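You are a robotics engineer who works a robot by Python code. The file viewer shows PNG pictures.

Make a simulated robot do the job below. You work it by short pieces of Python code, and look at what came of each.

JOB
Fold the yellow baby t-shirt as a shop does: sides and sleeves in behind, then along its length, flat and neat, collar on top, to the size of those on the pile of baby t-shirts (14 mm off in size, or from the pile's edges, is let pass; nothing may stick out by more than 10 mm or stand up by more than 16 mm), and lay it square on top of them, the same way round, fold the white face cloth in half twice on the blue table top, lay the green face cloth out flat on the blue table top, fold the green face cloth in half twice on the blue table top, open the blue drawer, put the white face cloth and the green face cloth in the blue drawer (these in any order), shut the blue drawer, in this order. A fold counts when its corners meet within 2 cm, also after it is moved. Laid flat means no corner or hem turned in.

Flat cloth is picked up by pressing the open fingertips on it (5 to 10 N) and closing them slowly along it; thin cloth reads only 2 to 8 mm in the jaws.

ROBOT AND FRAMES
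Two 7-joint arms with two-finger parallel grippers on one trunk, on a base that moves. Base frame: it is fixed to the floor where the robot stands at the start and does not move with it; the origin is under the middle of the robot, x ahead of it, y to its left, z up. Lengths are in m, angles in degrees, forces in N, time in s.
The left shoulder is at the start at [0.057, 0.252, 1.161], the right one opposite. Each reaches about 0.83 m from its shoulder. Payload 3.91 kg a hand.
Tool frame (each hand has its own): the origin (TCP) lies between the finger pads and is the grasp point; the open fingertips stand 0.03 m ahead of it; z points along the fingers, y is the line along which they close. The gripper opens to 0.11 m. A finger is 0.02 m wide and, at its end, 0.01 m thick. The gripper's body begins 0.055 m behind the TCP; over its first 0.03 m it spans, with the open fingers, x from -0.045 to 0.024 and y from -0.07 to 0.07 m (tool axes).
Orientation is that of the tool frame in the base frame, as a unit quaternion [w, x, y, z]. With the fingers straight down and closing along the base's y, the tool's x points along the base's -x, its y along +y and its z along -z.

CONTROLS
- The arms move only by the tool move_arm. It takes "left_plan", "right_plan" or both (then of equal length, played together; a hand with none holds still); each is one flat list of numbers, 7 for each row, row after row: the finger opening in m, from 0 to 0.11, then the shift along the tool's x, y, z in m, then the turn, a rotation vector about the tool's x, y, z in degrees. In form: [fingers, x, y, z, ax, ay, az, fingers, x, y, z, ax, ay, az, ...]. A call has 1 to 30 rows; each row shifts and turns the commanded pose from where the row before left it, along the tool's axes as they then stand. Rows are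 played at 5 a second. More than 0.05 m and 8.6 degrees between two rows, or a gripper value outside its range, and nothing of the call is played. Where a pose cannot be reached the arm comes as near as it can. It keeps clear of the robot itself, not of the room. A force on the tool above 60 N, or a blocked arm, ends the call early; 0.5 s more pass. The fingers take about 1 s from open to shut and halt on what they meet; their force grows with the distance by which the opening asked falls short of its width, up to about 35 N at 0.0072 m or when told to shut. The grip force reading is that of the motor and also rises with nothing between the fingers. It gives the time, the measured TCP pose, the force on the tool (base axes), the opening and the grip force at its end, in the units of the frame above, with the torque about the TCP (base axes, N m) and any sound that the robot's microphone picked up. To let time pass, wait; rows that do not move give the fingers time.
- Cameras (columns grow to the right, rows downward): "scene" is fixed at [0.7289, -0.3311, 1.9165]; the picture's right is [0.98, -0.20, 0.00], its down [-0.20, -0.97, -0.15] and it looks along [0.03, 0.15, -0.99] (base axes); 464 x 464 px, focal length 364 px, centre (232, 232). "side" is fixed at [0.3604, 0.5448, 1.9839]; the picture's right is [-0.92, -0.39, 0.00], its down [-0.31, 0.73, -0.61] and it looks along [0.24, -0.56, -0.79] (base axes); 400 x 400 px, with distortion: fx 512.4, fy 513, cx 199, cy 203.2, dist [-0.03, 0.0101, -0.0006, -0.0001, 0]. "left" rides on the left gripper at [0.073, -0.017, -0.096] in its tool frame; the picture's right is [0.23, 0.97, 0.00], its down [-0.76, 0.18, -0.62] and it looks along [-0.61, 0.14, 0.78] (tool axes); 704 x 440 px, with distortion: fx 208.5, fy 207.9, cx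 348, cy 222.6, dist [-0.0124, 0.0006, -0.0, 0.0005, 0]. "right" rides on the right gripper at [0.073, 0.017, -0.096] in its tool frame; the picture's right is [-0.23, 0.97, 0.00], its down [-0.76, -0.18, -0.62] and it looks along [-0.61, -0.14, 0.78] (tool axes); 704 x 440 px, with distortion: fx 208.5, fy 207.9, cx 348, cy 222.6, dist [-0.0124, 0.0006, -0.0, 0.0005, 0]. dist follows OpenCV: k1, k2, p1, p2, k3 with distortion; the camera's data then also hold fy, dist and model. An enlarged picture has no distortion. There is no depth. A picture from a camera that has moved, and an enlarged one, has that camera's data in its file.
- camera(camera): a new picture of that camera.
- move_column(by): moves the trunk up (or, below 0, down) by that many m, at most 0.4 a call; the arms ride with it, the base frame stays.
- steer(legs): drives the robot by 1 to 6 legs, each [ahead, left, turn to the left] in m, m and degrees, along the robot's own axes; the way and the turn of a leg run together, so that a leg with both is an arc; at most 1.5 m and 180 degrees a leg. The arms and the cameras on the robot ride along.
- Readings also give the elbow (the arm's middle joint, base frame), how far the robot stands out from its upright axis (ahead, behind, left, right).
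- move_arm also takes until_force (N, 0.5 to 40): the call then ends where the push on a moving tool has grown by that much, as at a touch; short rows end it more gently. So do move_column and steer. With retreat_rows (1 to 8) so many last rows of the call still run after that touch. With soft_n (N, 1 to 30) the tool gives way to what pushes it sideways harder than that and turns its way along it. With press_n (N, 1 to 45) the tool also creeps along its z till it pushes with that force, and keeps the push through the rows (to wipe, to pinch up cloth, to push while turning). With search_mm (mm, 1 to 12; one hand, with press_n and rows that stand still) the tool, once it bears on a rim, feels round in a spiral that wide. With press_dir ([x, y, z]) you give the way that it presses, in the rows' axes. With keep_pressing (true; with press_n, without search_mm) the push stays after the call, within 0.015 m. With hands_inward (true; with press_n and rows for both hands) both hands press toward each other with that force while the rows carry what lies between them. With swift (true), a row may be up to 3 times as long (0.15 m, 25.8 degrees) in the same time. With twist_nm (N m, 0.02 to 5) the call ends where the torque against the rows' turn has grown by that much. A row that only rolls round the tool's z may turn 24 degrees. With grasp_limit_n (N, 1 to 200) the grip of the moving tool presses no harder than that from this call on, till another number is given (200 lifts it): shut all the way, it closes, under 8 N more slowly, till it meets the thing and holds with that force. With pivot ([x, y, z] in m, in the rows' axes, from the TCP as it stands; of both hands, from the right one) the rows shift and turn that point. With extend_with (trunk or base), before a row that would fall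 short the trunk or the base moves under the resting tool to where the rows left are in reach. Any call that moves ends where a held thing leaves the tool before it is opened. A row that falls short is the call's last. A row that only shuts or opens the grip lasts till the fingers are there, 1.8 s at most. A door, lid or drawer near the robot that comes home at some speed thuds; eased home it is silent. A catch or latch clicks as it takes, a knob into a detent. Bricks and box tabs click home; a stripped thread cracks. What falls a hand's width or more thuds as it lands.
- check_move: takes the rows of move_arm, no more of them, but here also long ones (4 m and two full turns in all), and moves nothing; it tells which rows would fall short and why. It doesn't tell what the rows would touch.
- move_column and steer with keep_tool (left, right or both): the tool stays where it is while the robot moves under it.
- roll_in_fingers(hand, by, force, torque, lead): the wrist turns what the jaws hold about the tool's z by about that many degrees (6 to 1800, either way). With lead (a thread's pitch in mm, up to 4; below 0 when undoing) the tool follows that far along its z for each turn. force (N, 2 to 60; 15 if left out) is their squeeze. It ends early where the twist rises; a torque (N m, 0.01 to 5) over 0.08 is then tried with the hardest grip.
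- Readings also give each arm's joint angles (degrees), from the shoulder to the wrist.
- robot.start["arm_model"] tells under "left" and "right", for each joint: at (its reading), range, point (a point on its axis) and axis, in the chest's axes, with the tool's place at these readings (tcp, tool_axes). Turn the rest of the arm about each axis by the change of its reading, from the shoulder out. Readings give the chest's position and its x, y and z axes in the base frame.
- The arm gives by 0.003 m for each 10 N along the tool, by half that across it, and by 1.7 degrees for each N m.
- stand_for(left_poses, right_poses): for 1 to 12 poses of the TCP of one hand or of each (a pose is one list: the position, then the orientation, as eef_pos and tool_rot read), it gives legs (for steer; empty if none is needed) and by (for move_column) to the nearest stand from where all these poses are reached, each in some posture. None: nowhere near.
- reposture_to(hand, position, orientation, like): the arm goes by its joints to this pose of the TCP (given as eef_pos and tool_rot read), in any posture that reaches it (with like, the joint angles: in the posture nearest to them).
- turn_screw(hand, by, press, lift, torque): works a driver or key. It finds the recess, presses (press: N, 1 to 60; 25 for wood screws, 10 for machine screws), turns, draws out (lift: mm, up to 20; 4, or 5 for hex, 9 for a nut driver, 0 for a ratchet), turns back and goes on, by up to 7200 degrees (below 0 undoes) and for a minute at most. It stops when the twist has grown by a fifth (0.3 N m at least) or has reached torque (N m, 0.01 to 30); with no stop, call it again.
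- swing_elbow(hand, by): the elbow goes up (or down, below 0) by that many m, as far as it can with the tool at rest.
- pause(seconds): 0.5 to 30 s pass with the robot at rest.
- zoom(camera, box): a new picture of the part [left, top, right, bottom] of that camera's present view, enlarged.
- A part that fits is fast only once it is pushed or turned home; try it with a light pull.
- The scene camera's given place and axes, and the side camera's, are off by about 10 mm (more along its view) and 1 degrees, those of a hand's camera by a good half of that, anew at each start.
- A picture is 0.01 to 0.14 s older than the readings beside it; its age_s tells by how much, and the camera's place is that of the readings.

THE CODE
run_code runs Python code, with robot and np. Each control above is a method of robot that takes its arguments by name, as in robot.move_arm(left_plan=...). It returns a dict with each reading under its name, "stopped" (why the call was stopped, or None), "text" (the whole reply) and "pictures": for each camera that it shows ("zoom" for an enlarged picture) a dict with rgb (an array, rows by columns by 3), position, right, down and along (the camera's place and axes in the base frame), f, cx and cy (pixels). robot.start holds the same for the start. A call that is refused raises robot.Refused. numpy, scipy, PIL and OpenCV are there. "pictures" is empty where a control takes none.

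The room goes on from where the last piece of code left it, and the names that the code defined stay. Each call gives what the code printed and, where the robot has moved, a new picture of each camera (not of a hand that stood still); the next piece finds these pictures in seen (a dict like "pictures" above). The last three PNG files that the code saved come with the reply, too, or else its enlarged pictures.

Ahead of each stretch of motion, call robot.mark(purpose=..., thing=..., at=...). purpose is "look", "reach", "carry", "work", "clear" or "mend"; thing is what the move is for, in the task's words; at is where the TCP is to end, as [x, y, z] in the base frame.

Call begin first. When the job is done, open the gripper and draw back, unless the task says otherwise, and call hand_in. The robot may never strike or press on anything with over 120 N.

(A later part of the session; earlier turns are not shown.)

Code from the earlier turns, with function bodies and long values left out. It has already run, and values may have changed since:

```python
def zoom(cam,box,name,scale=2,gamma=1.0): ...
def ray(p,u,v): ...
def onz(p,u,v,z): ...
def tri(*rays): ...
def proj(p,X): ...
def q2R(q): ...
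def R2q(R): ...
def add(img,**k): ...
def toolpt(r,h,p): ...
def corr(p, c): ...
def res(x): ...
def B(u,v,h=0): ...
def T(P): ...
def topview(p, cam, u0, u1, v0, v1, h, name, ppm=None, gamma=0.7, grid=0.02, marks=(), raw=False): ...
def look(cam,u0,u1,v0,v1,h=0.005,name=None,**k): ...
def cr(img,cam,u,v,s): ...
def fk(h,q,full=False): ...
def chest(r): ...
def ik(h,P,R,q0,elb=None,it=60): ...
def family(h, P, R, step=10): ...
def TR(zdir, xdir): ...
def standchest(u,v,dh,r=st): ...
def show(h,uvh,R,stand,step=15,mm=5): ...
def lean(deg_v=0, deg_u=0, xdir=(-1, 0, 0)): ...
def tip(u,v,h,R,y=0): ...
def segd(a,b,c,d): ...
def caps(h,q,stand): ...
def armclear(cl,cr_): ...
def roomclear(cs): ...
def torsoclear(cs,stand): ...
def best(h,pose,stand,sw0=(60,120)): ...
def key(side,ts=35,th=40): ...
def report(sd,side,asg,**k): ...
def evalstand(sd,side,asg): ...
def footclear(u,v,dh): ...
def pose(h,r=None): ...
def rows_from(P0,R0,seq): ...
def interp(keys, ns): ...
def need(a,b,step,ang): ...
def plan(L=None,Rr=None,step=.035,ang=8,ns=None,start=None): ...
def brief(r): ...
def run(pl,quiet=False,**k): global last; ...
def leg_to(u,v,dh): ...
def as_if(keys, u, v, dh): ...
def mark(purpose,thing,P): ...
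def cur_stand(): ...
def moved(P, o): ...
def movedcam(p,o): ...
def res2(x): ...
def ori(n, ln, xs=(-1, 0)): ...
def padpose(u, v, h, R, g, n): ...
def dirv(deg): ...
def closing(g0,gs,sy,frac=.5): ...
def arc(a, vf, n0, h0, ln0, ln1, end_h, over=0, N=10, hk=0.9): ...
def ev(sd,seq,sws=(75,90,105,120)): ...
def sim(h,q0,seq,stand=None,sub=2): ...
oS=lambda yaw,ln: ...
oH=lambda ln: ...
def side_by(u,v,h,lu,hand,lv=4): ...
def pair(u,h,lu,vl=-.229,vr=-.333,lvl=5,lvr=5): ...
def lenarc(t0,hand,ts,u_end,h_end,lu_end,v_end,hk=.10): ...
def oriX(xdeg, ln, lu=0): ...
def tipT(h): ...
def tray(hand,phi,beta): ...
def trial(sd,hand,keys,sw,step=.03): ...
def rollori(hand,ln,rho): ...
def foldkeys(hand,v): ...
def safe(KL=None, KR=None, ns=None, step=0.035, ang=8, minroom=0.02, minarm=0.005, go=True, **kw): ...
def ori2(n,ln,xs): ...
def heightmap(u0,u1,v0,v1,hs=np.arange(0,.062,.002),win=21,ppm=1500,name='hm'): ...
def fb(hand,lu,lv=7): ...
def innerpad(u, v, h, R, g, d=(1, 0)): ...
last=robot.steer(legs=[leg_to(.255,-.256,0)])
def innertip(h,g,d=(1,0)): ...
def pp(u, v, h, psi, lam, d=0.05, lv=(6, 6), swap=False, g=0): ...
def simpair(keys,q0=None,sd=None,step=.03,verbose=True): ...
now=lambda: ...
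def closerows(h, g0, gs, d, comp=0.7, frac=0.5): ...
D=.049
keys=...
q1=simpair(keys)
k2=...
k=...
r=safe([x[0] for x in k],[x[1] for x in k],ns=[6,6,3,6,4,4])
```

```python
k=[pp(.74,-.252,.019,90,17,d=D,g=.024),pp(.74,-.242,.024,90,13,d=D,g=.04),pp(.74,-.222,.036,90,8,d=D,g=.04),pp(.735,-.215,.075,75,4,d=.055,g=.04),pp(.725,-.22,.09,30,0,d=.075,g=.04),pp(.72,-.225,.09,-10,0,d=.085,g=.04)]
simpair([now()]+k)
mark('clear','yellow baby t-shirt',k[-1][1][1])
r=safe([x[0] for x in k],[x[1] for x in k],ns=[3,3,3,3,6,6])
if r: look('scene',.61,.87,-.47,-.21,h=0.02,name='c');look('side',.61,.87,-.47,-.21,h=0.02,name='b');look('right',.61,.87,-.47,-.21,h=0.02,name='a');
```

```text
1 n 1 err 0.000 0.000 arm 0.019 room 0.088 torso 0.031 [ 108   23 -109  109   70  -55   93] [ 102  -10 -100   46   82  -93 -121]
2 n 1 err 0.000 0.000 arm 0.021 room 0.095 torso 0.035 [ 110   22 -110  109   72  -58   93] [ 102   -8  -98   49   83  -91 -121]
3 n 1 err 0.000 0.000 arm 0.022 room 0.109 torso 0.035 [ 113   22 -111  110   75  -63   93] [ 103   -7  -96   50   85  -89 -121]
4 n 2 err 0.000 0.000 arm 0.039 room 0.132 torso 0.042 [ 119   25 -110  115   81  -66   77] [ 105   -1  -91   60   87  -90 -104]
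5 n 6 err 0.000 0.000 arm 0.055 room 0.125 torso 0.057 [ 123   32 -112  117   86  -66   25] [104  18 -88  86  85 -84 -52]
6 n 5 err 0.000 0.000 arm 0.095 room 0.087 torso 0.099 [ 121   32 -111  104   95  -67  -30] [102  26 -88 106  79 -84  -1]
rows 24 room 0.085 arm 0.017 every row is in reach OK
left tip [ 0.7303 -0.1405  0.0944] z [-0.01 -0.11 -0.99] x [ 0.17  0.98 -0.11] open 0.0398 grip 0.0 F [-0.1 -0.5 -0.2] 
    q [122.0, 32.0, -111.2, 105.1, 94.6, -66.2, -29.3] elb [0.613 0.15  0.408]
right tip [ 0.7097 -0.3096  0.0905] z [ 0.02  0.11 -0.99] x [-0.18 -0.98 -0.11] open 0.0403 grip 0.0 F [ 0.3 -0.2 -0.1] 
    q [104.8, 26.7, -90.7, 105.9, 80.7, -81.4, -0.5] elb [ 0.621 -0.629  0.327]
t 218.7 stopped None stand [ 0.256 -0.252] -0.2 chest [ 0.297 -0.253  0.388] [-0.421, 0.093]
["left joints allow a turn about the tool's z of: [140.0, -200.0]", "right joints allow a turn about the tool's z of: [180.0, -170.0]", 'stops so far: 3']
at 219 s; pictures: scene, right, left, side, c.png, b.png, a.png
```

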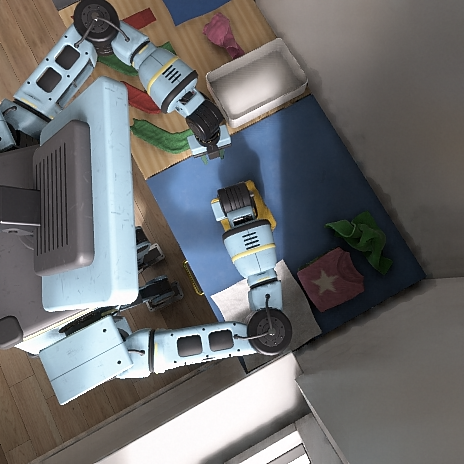

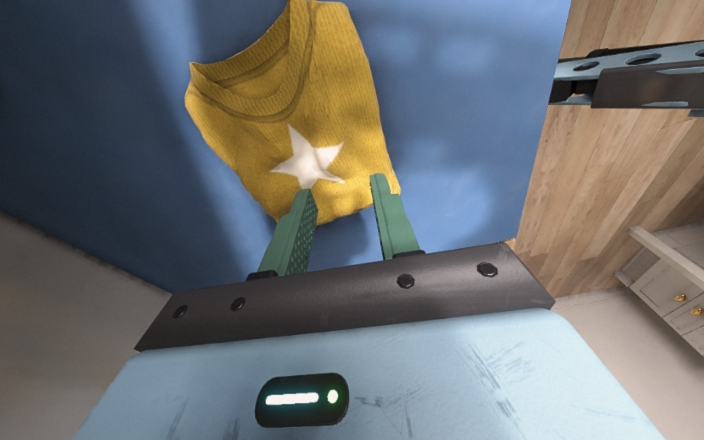

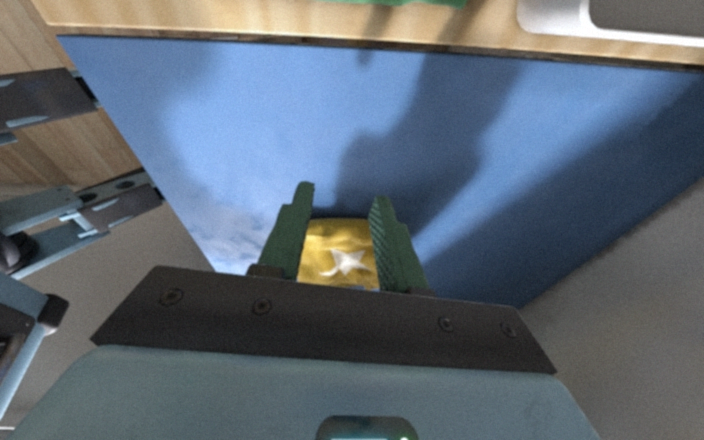

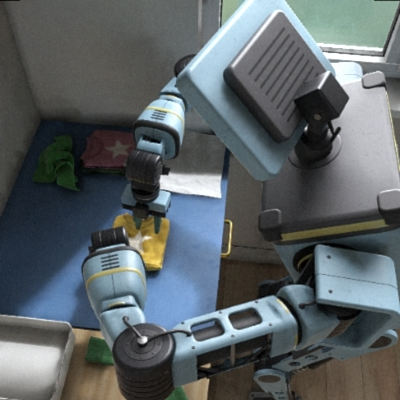

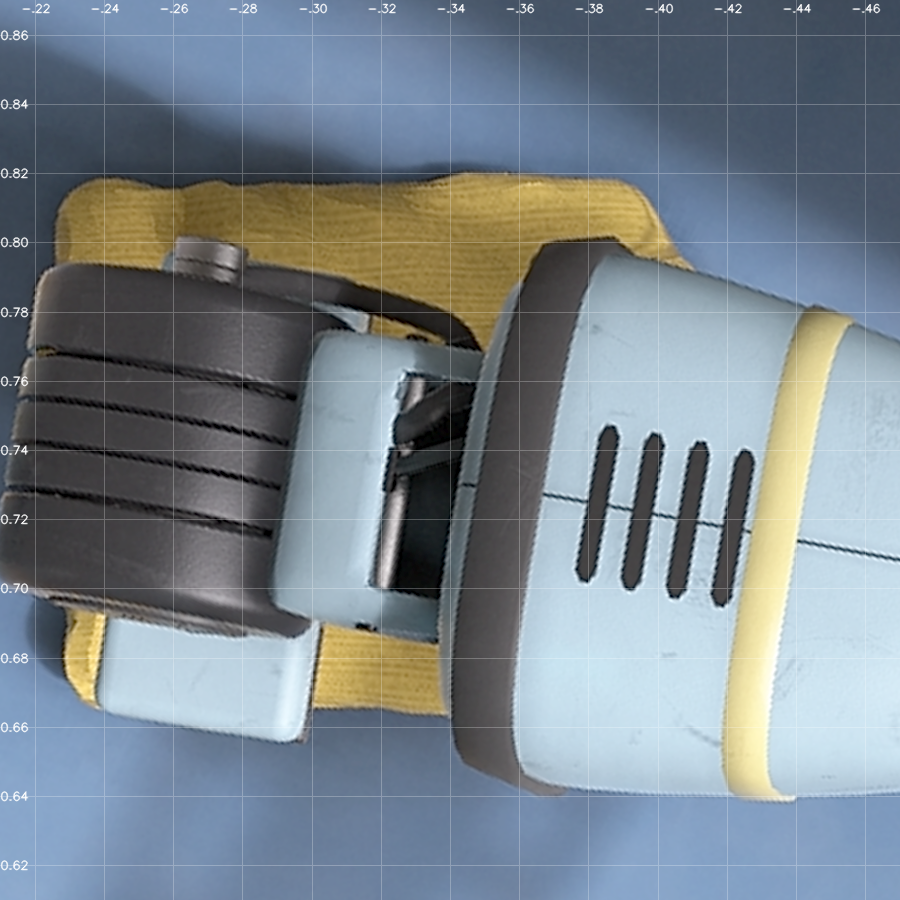

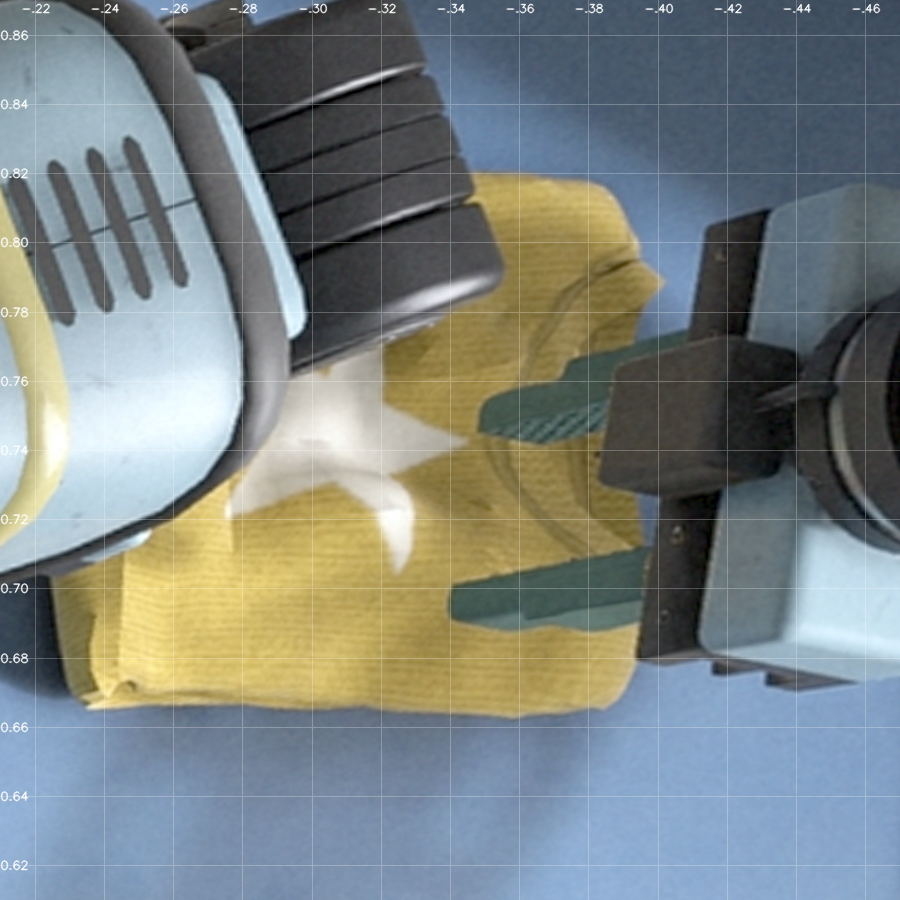

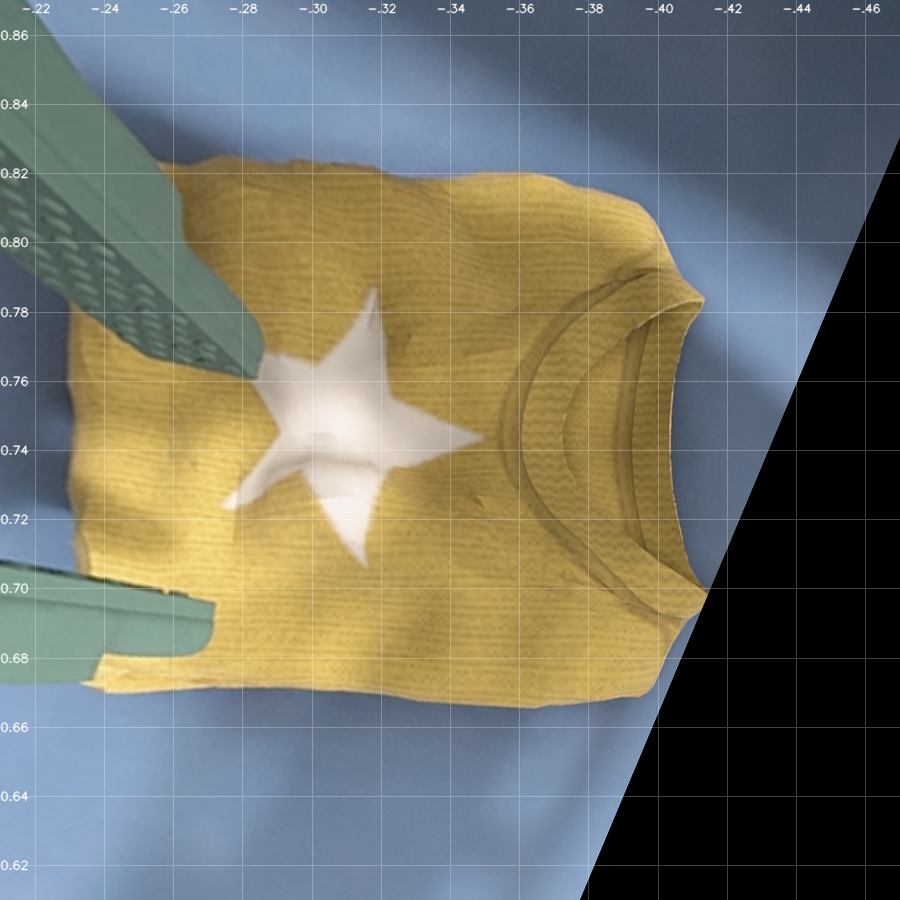

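```python
VP=-.622;HP=.035
def lay(u,h,lam,lv=(13,1),g=0,v=VP): return pp(u,v,h,0,-lam,d=D,lv=lv,g=g)
path=[lay(.978,HP+.165,36),lay(.95,HP+.118,34),lay(.89,HP+.075,30),lay(.823,HP+.015,28),lay(.79,HP+.04,15)]
legs=np.array([[.558,-.09],[.563,-.73],[.558,-.03]])
def best(sd,k,h,path):
    c,cR=sd;per={}
    for i,p in enumerate(path):
        for sw,q,mg in family(h,cR.T@(p[k][1]-c),cR.T@p[k][2],15):
            if q[5]<0 and 0<=sw<=180:
                cs=caps(h,q,sd);per.setdefault(sw,{})[i]=(mg,q[3],roomclear(cs[:2]),torsoclear(cs,sd))
    res={sw:np.min(list(d.values()),0) for sw,d in per.items() if len(d)==len(path)}
    if not res: return None
    sc=lambda x:min(x[0]/10,(x[1]-15)/15,x[2]/.04,(x[3]+.0)/.02)
    sw=max(res,key=lambda s:sc(res[s]));return sc(res[sw]),sw,res[sw].round(3)
out=[]
import time;t0=time.time()
for u in(.28,.31,.34,.36):
  for v in(-.28,-.32,-.36,-.41):
    if np.linalg.norm(legs-[u,v],axis=1).min()<.315: continue
    for dh in(-35,-28,-20,-12):
        sd=standchest(u,v,dh);a=best(sd,0,'left',path)
        if a is None: continue
        b=best(sd,1,'right',path)
        if b: out.append((min(a[0],b[0]),u,v,dh,a[1:],b[1:]))
for o in sorted(out,key=lambda x:-x[0])[:12]: print(o)
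print(time.time()-t0); print([l for l in last['text'].split('\n') if l.startswith('stands')])
```

```text
(np.float64(0.5867201566203999), 0.28, -0.28, -20, (75, array([ 7.8  , 29.003,  0.148,  0.013])), (135, array([ 6.913, 41.181,  0.023,  0.063])))
(np.float64(0.5028994420696705), 0.34, -0.32, -35, (105, array([33.018, 89.115,  0.148,  0.1  ])), (150, array([ 5.029, 40.872,  0.024,  0.013])))
(np.float64(0.31570962209221987), 0.31, -0.32, -28, (105, array([35.8  , 73.315,  0.148,  0.082])), (0, array([ 3.157, 41.998,  0.013,  0.02 ])))
(np.float64(0.29866843180926633), 0.34, -0.36, -35, (105, array([30.996, 97.33 ,  0.148,  0.114])), (150, array([ 7.56 , 44.836,  0.012,  0.007])))
(np.float64(0.27826083080662933), 0.31, -0.36, -28, (105, array([37.429, 82.68 ,  0.148,  0.098])), (150, array([ 4.116, 45.457,  0.011,  0.021])))
(np.float64(0.2640496585336998), 0.28, -0.32, -20, (90, array([21.338, 49.917,  0.148,  0.045])), (135, array([ 9.441, 46.007,  0.011,  0.058])))
(np.float64(0.1882397902196331), 0.34, -0.32, -28, (105, array([34.514, 79.762,  0.148,  0.081])), (0, array([ 1.882, 57.757,  0.012,  0.022])))
(np.float64(0.114795972456431), 0.28, -0.36, -20, (105, array([30.485, 62.697,  0.148,  0.064])), (0, array([ 4.321, 48.899,  0.005,  0.027])))
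(np.float64(0.11272985575720754), 0.31, -0.32, -20, (105, array([24.289, 59.782,  0.148,  0.049])), (0, array([ 1.127, 60.577,  0.009,  0.038])))
(np.float64(0.11211043937766843), 0.36, -0.36, -35, (105, array([ 28.841, 100.722,   0.148,   0.111])), (150, array([ 7.022, 55.361,  0.004,  0.014])))
(np.float64(0.06876881697171058), 0.31, -0.36, -20, (105, array([32.197, 70.968,  0.148,  0.069])), (0, array([ 0.688, 62.804,  0.005,  0.026])))
(np.float64(0.022291542097890513), 0.34, -0.36, -28, (105, array([33.859, 88.768,  0.148,  0.095])), (150, array([ 3.147, 60.281,  0.001,  0.032])))
5.232959270477295
['stands out: [0.54, 0.28, 0.48, 0.43]']
at 219 s; pictures: none, as the robot has not moved
```

```python
def best(sd,k,h,path,step=7):
    c,cR=sd;per={}
    for i,p in enumerate(path):
        for sw,q,mg in family(h,cR.T@(p[k][1]-c),cR.T@p[k][2],step):
            if q[5]<0 and 60<=sw<=170:
                cs=caps(h,q,sd);per.setdefault(sw,{})[i]=(mg,q[3],roomclear(cs[:2]),torsoclear(cs,sd))
    res={sw:np.min(list(d.values()),0) for sw,d in per.items() if len(d)==len(path)}
    if not res: return None
    sc=lambda x:min(x[0]/10,(x[1]-15)/15,x[2]/.04,(x[3]+.0)/.02)
    sw=max(res,key=lambda s:sc(res[s]));return sc(res[sw]),sw,res[sw].round(3)
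path=[lay(.978,HP+.165,38),lay(.89,HP+.075,28),lay(.823,HP+.015,20),lay(.79,HP+.04,10)]
out=[]
for u in(.27,.29,.31,.33):
  for v in(-.24,-.26,-.28,-.30,-.32):
    if np.linalg.norm(legs-[u,v],axis=1).min()<.315: continue
    for dh in(-36,-32,-28,-24,-20):
        sd=standchest(u,v,dh);b=best(sd,1,'right',path,9)
        if b is None or b[0]<.4: continue
        a=best(sd,0,'left',path,15)
        if a: out.append((round(min(a[0],b[0]),2),u,v,dh,a[1:],b[1:]))
for o in sorted(out,key=lambda x:-x[0])[:12]: print(o)
```

```text
(np.float64(0.78), 0.29, -0.26, -24, (90, array([15.151, 39.61 ,  0.163,  0.03 ])), (135, array([10.507, 35.903,  0.031,  0.055])))
(np.float64(0.74), 0.29, -0.3, -28, (90, array([33.02 , 64.128,  0.163,  0.074])), (144, array([ 7.357, 26.972,  0.03 ,  0.027])))
(np.float64(0.74), 0.31, -0.3, -32, (105, array([39.493, 75.372,  0.163,  0.089])), (144, array([ 9.246, 28.94 ,  0.029,  0.02 ])))
(np.float64(0.62), 0.29, -0.28, -24, (90, array([20.834, 49.067,  0.163,  0.044])), (135, array([11.526, 39.587,  0.025,  0.053])))
(np.float64(0.62), 0.31, -0.3, -28, (105, array([33.95 , 69.115,  0.163,  0.073])), (144, array([ 6.579, 43.48 ,  0.025,  0.038])))
(np.float64(0.61), 0.27, -0.32, -24, (90, array([28.633, 56.93 ,  0.163,  0.063])), (144, array([ 6.442, 29.183,  0.024,  0.033])))
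(np.float64(0.6), 0.27, -0.3, -24, (90, array([23.94 , 49.866,  0.163,  0.051])), (135, array([13.55 , 24.793,  0.024,  0.037])))
(np.float64(0.59), 0.29, -0.32, -28, (105, array([37.141, 69.736,  0.163,  0.08 ])), (144, array([ 8.45 , 31.036,  0.024,  0.025])))
(np.float64(0.58), 0.31, -0.32, -32, (105, array([39.393, 80.282,  0.163,  0.097])), (144, array([10.309, 32.812,  0.023,  0.018])))
(np.float64(0.54), 0.33, -0.32, -36, (105, array([36.112, 89.467,  0.163,  0.109])), (144, array([10.151, 34.574,  0.023,  0.011])))
(np.float64(0.51), 0.29, -0.28, -20, (90, array([11.961, 37.999,  0.163,  0.022])), (135, array([ 8.07 , 50.48 ,  0.021,  0.071])))
(np.float64(0.49), 0.29, -0.32, -24, (105, array([30.248, 62.887,  0.163,  0.064])), (144, array([ 5.66 , 44.728,  0.019,  0.043])))
at 219 s; pictures: none, as the robot has not moved
```

```python
k=[pp(.73,-.23,.085,-50,-3,d=.07,g=.048),pp(.7425,-.238,.06,-85,-7,d=.052,g=.052),pp(.7425,-.240,.042,-90,-8,d=.05,g=.052)]
simpair([now()]+k)
mark('reach','yellow baby t-shirt',k[-1][1][1])
r=safe([x[0] for x in k],[x[1] for x in k],ns=[6,5,2])
if r:
    look('left',.66,.86,-.42,-.19,h=0.012,name='a',grid=.01);look('right',.63,.83,-.42,-.19,h=0.012,name='b',grid=.01)
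    for h in('left','right'): print(h,innertip(h,.052,(0,-1)).round(4),innertip(h,.052,(0,1)).round(4))
```

```text
1 n 6 err 0.000 0.000 arm 0.069 room 0.094 torso 0.098 [ 118   22 -107   87   99  -70  -77] [103  19 -91 110  72 -87  51]
2 n 5 err 0.000 0.000 arm 0.027 room 0.119 torso 0.074 [ 112   13 -104   75  100  -71 -115] [100   8 -92  97  69 -94  84]
3 n 1 err 0.000 0.000 arm 0.018 room 0.115 torso 0.070 [ 110   12 -104   73  100  -70 -121] [ 98   7 -93  94  68 -94  88]
rows 13 room 0.094 arm 0.018 every row is in reach OK
left tip [ 0.7886 -0.2407  0.0452] z [-0.11 -0.13 -0.98] x [ 0.99 -0.01 -0.11] open 0.0529 grip 0.1 F [ 0.1 -0.1  0. ] 
    q [109.6, 11.7, -103.6, 72.8, 99.3, -71.0, -121.4] elb [0.646 0.037 0.343]
right tip [ 0.696  -0.24    0.0413] z [ 0.1  -0.15 -0.98] x [-0.99 -0.01 -0.1 ] open 0.051 grip 0.0 F [0.2 0.2 0. ] 
    q [98.2, 6.3, -92.7, 93.8, 67.4, -94.9, 87.8] elb [ 0.635 -0.513  0.284]
t 221.8 stopped None stand [ 0.256 -0.252] -0.2 chest [ 0.297 -0.253  0.387] [-0.421, 0.093]
["left joints allow a turn about the tool's z of: [50.0, -310.0]", "right joints allow a turn about the tool's z of: [100.0, -260.0]", 'stops so far: 3']
left [ 0.7886 -0.2665  0.0488] [ 0.7886 -0.215   0.0417]
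right [ 0.696  -0.2657  0.0451] [ 0.6961 -0.2143  0.0375]
at 222 s; pictures: scene, right, left, side, a.png, b.png
```

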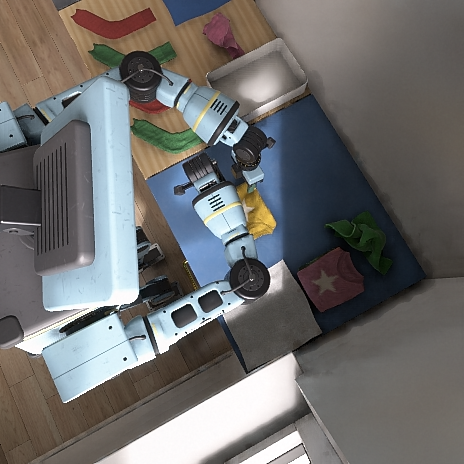

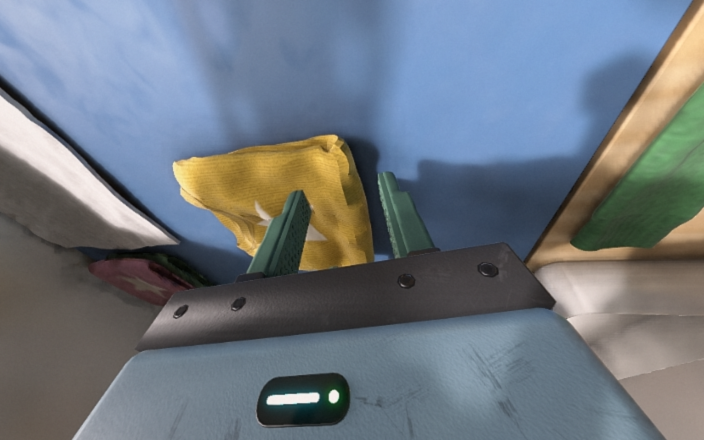

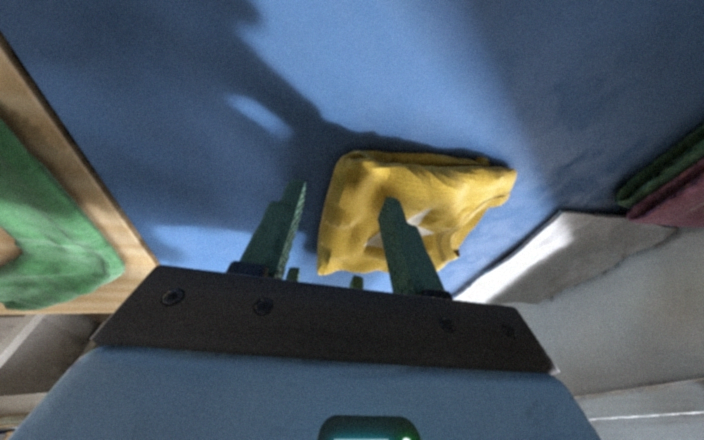

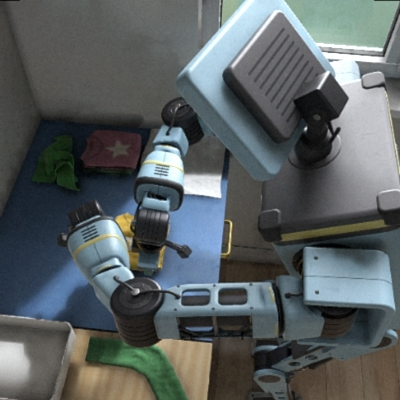

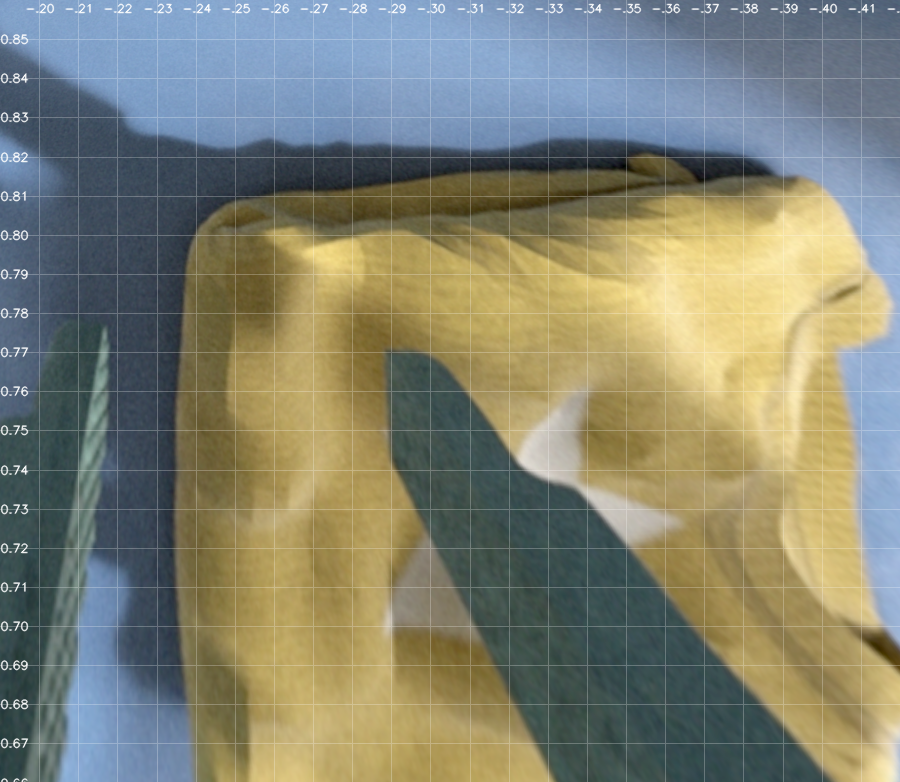

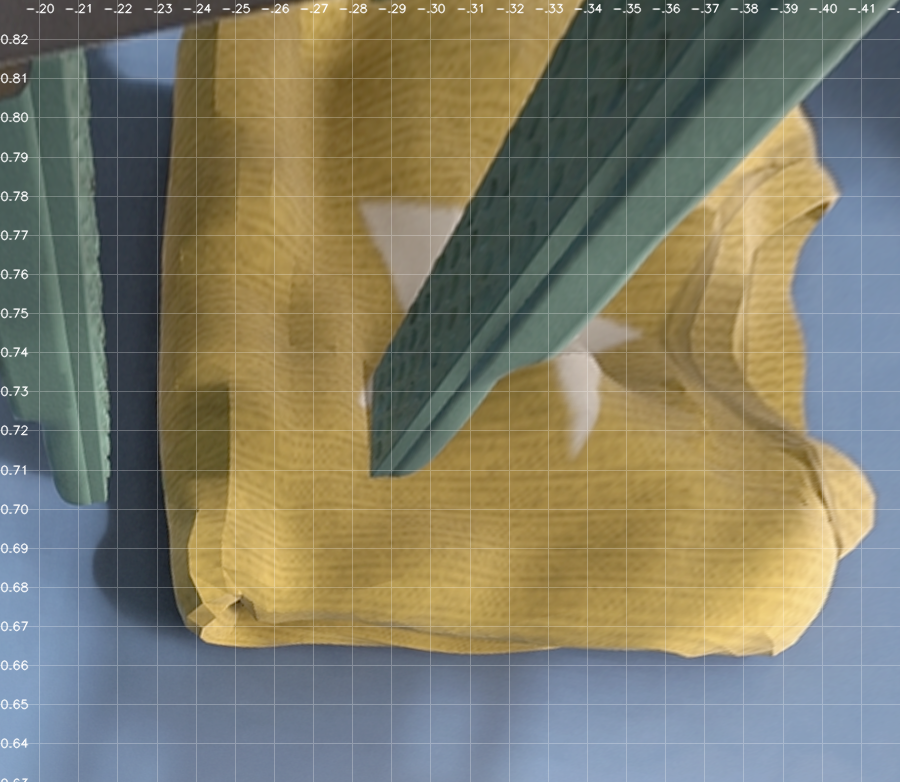

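```python
Rl,Rr_=[x[2] for x in pp(.74,-.24,.04,-90,-7.5)]
kl=[innerpad(.785,-.276,.018,Rl,.052,(0,-1))];kr=[innerpad(.690,-.271,.014,Rr_,.052,(0,-1))]
mark('reach','yellow baby t-shirt',kr[-1][1])
r=safe(kl,kr,ns=[4])
rows=[.052,0,0,.0015,0,0,0]*2+[.052,0,0,0,0,0,0]*4
r=run(dict(left_plan=rows,right_plan=rows),press_n=3)
for h in('left','right'): print(h,innertip(h,.052,(0,-1)).round(4),innertip(h,.052,(0,1)).round(4))
look('left',.66,.86,-.42,-.19,h=0.012,name='a',grid=.01);look('right',.63,.83,-.42,-.19,h=0.012,name='b',grid=.01);
```

```text
rows 4 room 0.084 arm 0.017 every row is in reach OK
left tip [ 0.7849 -0.2499  0.0151] z [-0.11 -0.13 -0.99] x [ 0.99 -0.01 -0.11] open 0.0526 grip 0.1 F [0.1 0.4 0.2] 
    q [107.4, 9.2, -105.9, 70.1, 98.4, -68.2, -121.3] elb [0.646 0.022 0.329]
right tip [ 0.6905 -0.2451  0.0106] z [ 0.11 -0.13 -0.99] x [-0.99 -0.01 -0.11] open 0.051 grip 0.0 F [ 0.2 -0.1  0.3] 
    q [95.2, 7.7, -94.5, 94.4, 63.8, -91.7, 88.1] elb [ 0.629 -0.521  0.266]
t 223.0 stopped None stand [ 0.256 -0.252] -0.2 chest [ 0.297 -0.253  0.387] [-0.421, 0.093]
["left joints allow a turn about the tool's z of: [50.0, -300.0]", "right joints allow a turn about the tool's z of: [100.0, -260.0]", 'stops so far: 3']
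left tip [ 0.7853 -0.2508  0.0113] z [-0.1  -0.13 -0.99] x [ 0.99 -0.01 -0.1 ] open 0.0526 grip 0.1 F [0.7 0.8 2.7] 
    q [106.9, 9.0, -105.8, 69.7, 98.1, -67.9, -121.5] elb [0.646 0.021 0.326]
right tip [ 0.6912 -0.2456  0.0055] z [ 0.11 -0.12 -0.99] x [-0.99 -0.01 -0.11] open 0.051 grip 0.1 F [1.  0.9 3. ] 
    q [94.7, 7.8, -94.8, 94.1, 63.2, -91.2, 88.0] elb [ 0.628 -0.521  0.263]
t 224.4 stopped None stand [ 0.256 -0.252] -0.2 chest [ 0.297 -0.253  0.387] [-0.421, 0.093]
["left joints allow a turn about the tool's z of: [50.0, -300.0]", "right joints allow a turn about the tool's z of: [100.0, -260.0]", 'stops so far: 3']
left [ 0.7853 -0.2766  0.0147] [ 0.7852 -0.2251  0.0079]
right [ 0.6911 -0.2714  0.0088] [ 0.6913 -0.2198  0.0022]
at 224 s; pictures: scene, right, left, side, a.png, b.png
```

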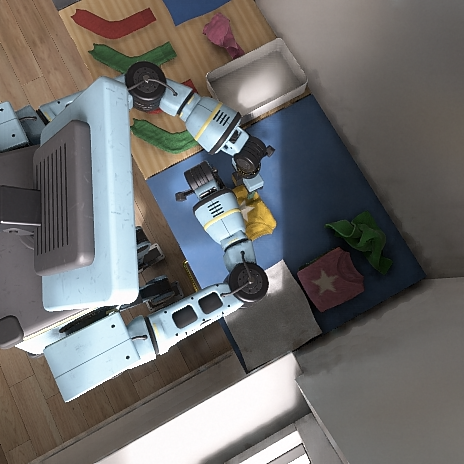

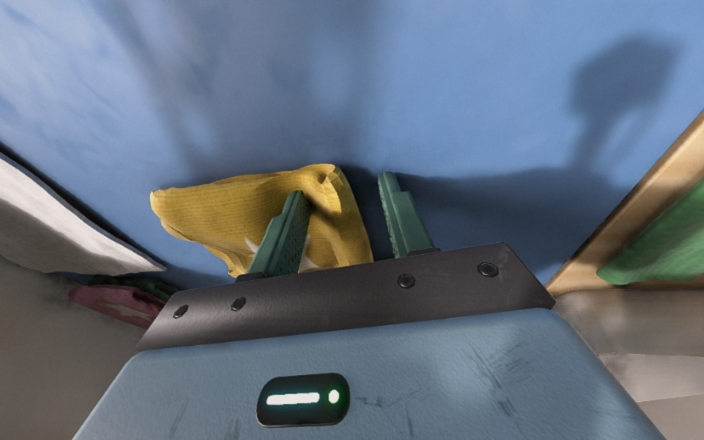

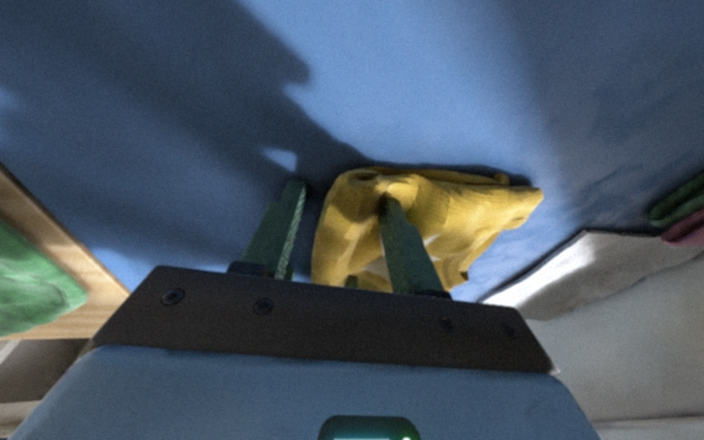

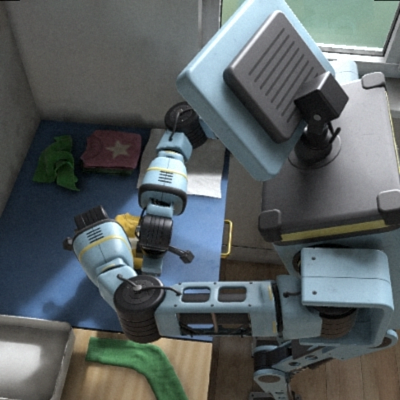

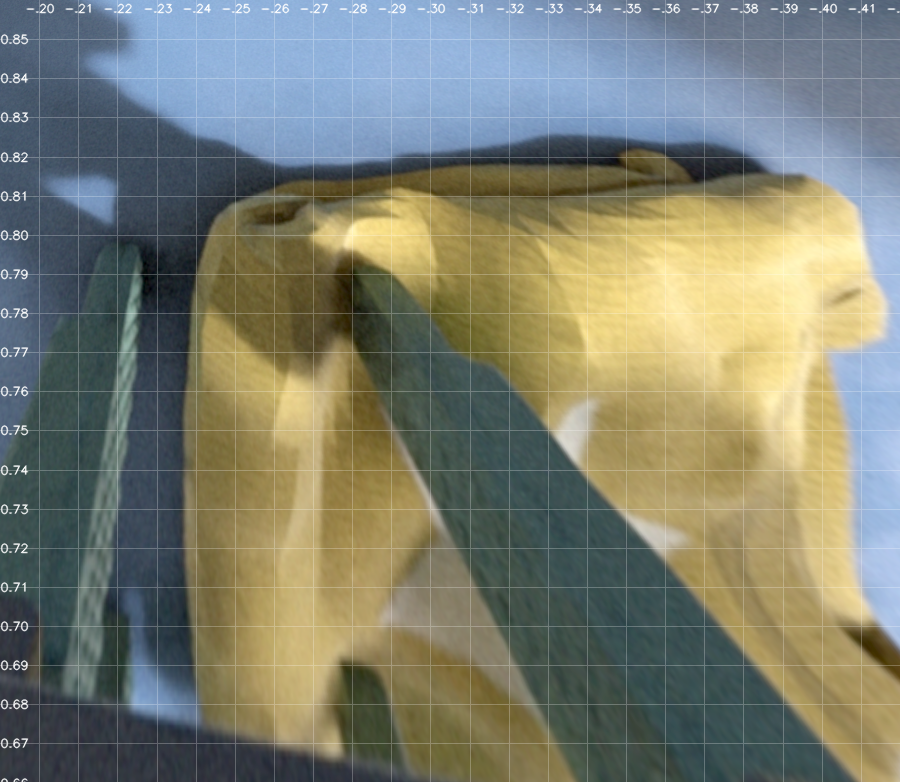

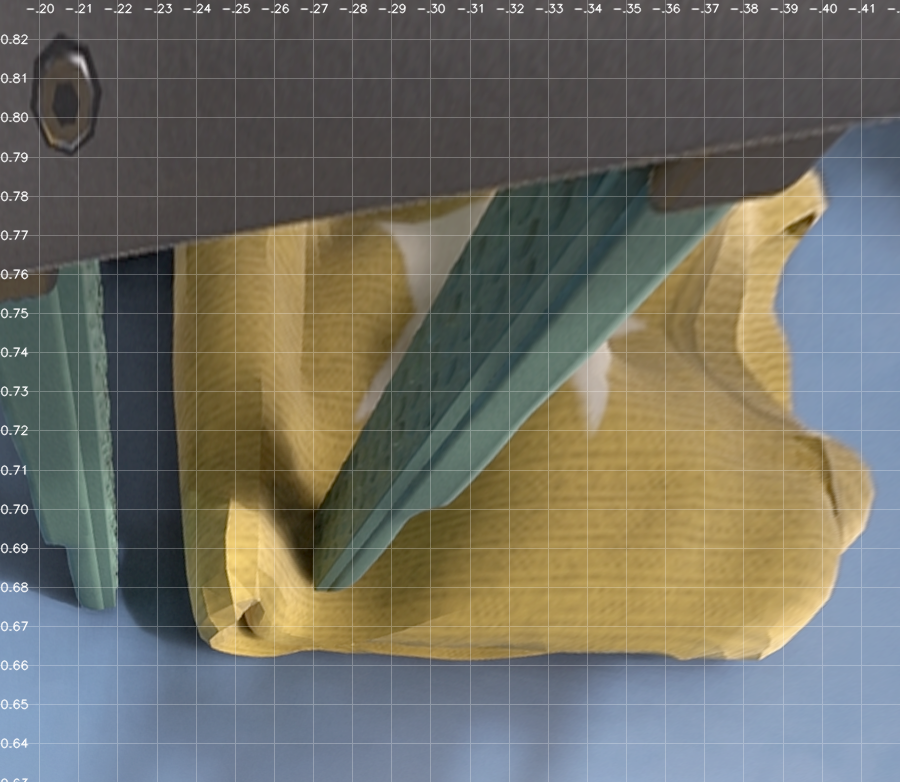

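```python
brief(last)
def dragkeys(h,gs,ds):
    P,R=pose(h);p=innertip(h,.052,(0,-1));return [innerpad(p[0],p[1]+d,p[2]+.0003,R,g,(0,-1)) for g,d in zip(gs,ds)]
gs=[.048,.044,.040,.036];ds=[.004,.008,.012,.016]
kl,kr=dragkeys('left',gs,ds),dragkeys('right',gs,ds)
mark('work','yellow baby t-shirt',kr[-1][1])
r=safe(kl,kr,ns=[1,1,1,1])
for h in('left','right'): print(h,innertip(h,.036,(0,-1)).round(4),innertip(h,.036,(0,1)).round(4))
look('left',.66,.86,-.42,-.19,h=0.012,name='a',grid=.01);look('right',.63,.83,-.42,-.19,h=0.012,name='b',grid=.01);
```

```text
left tip [ 0.7853 -0.2508  0.0113] z [-0.1  -0.13 -0.99] x [ 0.99 -0.01 -0.1 ] open 0.0526 grip 0.1 F [0.7 0.8 2.7] 
    q [106.9, 9.0, -105.8, 69.7, 98.1, -67.9, -121.5] elb [0.646 0.021 0.326]
right tip [ 0.6912 -0.2456  0.0055] z [ 0.11 -0.12 -0.99] x [-0.99 -0.01 -0.11] open 0.051 grip 0.1 F [1.  0.9 3. ] 
    q [94.7, 7.8, -94.8, 94.1, 63.2, -91.2, 88.0] elb [ 0.628 -0.521  0.263]
t 224.4 stopped None stand [ 0.256 -0.252] -0.2 chest [ 0.297 -0.253  0.387] [-0.421, 0.093]
["left joints allow a turn about the tool's z of: [50.0, -300.0]", "right joints allow a turn about the tool's z of: [100.0, -260.0]", 'stops so far: 3']
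rows 4 room 0.079 arm 0.020 every row is in reach OK
left tip [ 0.7844 -0.2433  0.0124] z [-0.1  -0.13 -0.99] x [ 0.99 -0.02 -0.1 ] open 0.0364 grip 0.6 F [ 0.6 -0.6  2.2] 
    q [107.0, 10.4, -105.7, 71.2, 97.8, -67.7, -121.5] elb [0.645 0.03  0.327]
right tip [ 0.6904 -0.2383  0.0061] z [ 0.1  -0.13 -0.99] x [-0.99 -0.02 -0.1 ] open 0.0364 grip 0.3 F [ 0.3 -1.1  1.8] 
    q [94.7, 6.4, -94.6, 92.7, 63.5, -91.5, 87.6] elb [ 0.628 -0.514  0.263]
t 225.7 stopped None stand [ 0.256 -0.252] -0.2 chest [ 0.297 -0.253  0.387] [-0.421, 0.093]
["left joints allow a turn about the tool's z of: [50.0, -300.0]", "right joints allow a turn about the tool's z of: [100.0, -260.0]", 'stops so far: 3']
left [ 0.7843 -0.2611  0.0148] [ 0.7844 -0.2254  0.01  ]
right [ 0.6904 -0.2562  0.0084] [ 0.6903 -0.2205  0.0038]
at 226 s; pictures: scene, right, left, side, a.png, b.png
```

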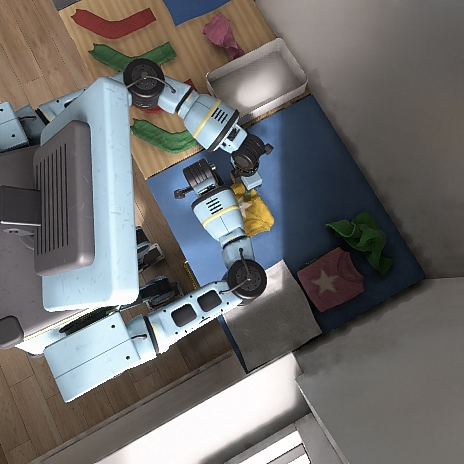

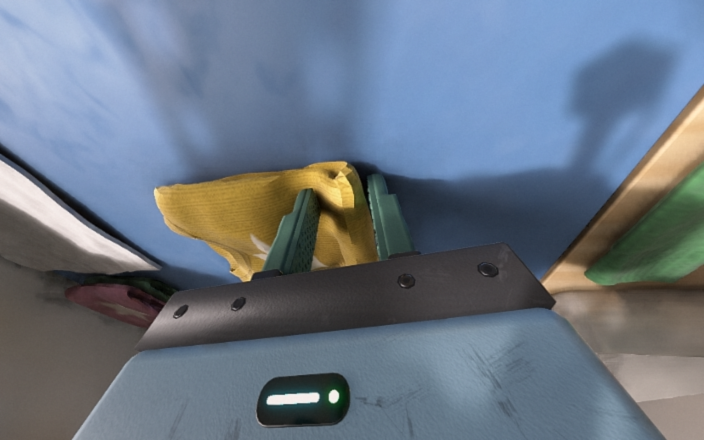

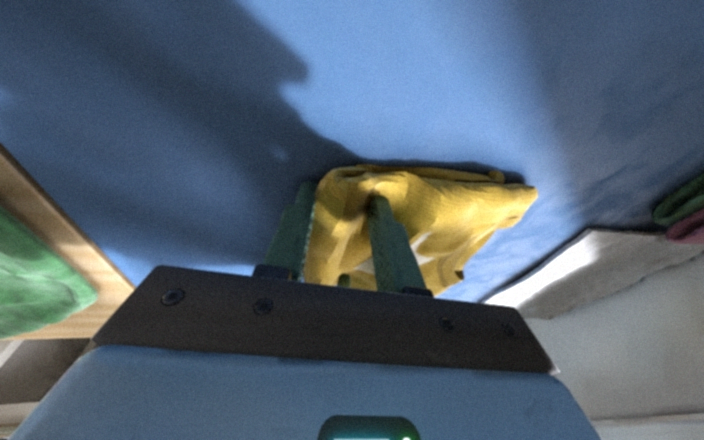

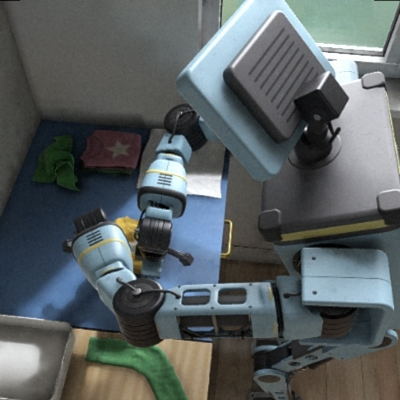

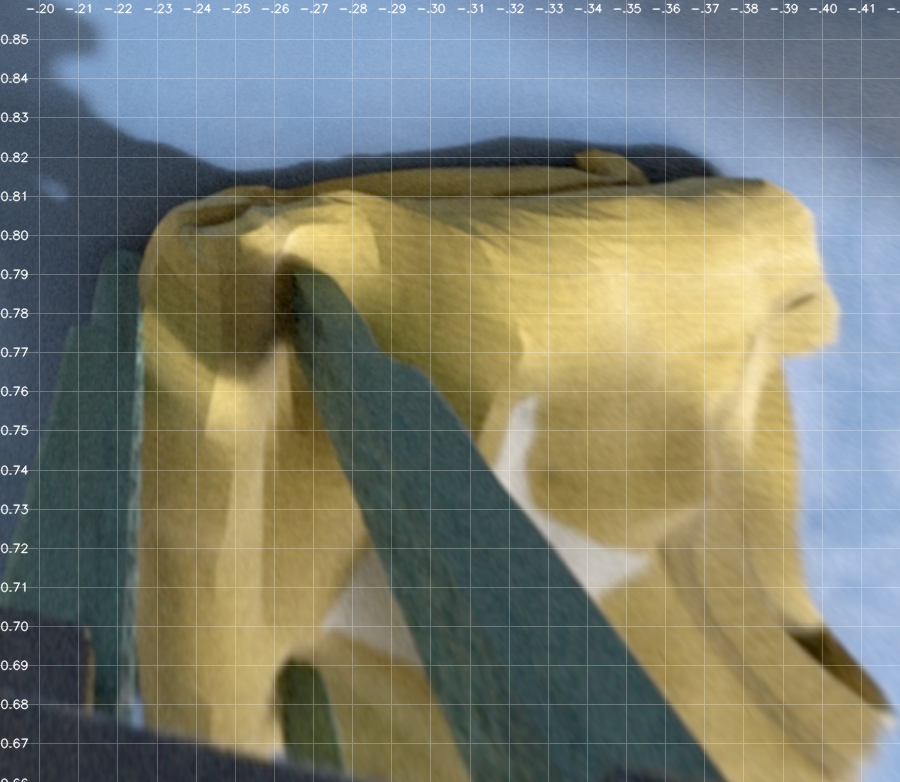

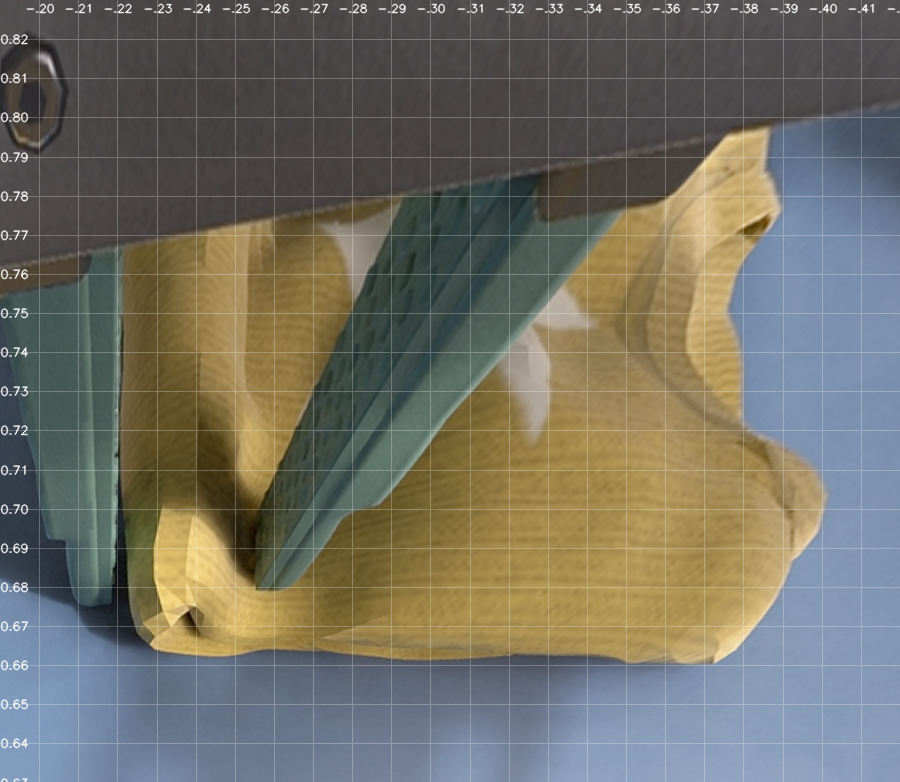

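```python
Rs=[[x[2] for x in pp(.74,-.24,.04,-90,-l)] for l in(5,3)]
def ck(h,k,z):
    p=innertip(h,.036,(0,1))
    return [innerpad(p[0],p[1],z-(.001 if i==0 else 0),Rs[min(i,1)][k],g,(0,1)) for i,g in enumerate([.033,.029,.025,.021,.017,.013,.009])]
kl,kr=ck('left',0,.0125),ck('right',1,.0070)
kl+= [(0,*kl[-1][1:])]*2;kr+=[(0,*kr[-1][1:])]*2
mark('reach','yellow baby t-shirt',kr[-1][1])
r=safe(kl,kr,ns=[1]*9)
zoom('left',[250,110,560,300],'a',scale=1);zoom('right',[140,100,440,290],'b',scale=1);look('left',.66,.86,-.42,-.19,h=0.012,name='c',grid=.01);
```

```text
rows 9 room 0.081 arm 0.018 every row is in reach OK
left tip [ 0.7845 -0.2303  0.014 ] z [-0.1  -0.05 -0.99] x [ 0.99 -0.01 -0.1 ] open 0.0076 grip 28.3 F [ 0.6 -1.6  5.5] 
    q [108.1, 9.6, -106.9, 70.8, 96.9, -71.2, -120.1] elb [0.647 0.025 0.333]
right tip [ 0.6903 -0.224   0.0083] z [ 0.1  -0.05 -0.99] x [-0.99 -0.01 -0.1 ] open 0.007 grip 24.1 F [ 0.4 -0.3  2.7] 
    q [93.7, 7.0, -92.8, 93.3, 63.0, -88.8, 87.5] elb [ 0.626 -0.517  0.258]
t 228.8 stopped None stand [ 0.256 -0.252] -0.2 chest [ 0.297 -0.253  0.387] [-0.421, 0.093]
["left joints allow a turn about the tool's z of: [50.0, -300.0]", "right joints allow a turn about the tool's z of: [110.0, -260.0]", 'stops so far: 3']
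at 229 s; pictures: scene, right, left, side, a.png, b.png, c.png
```

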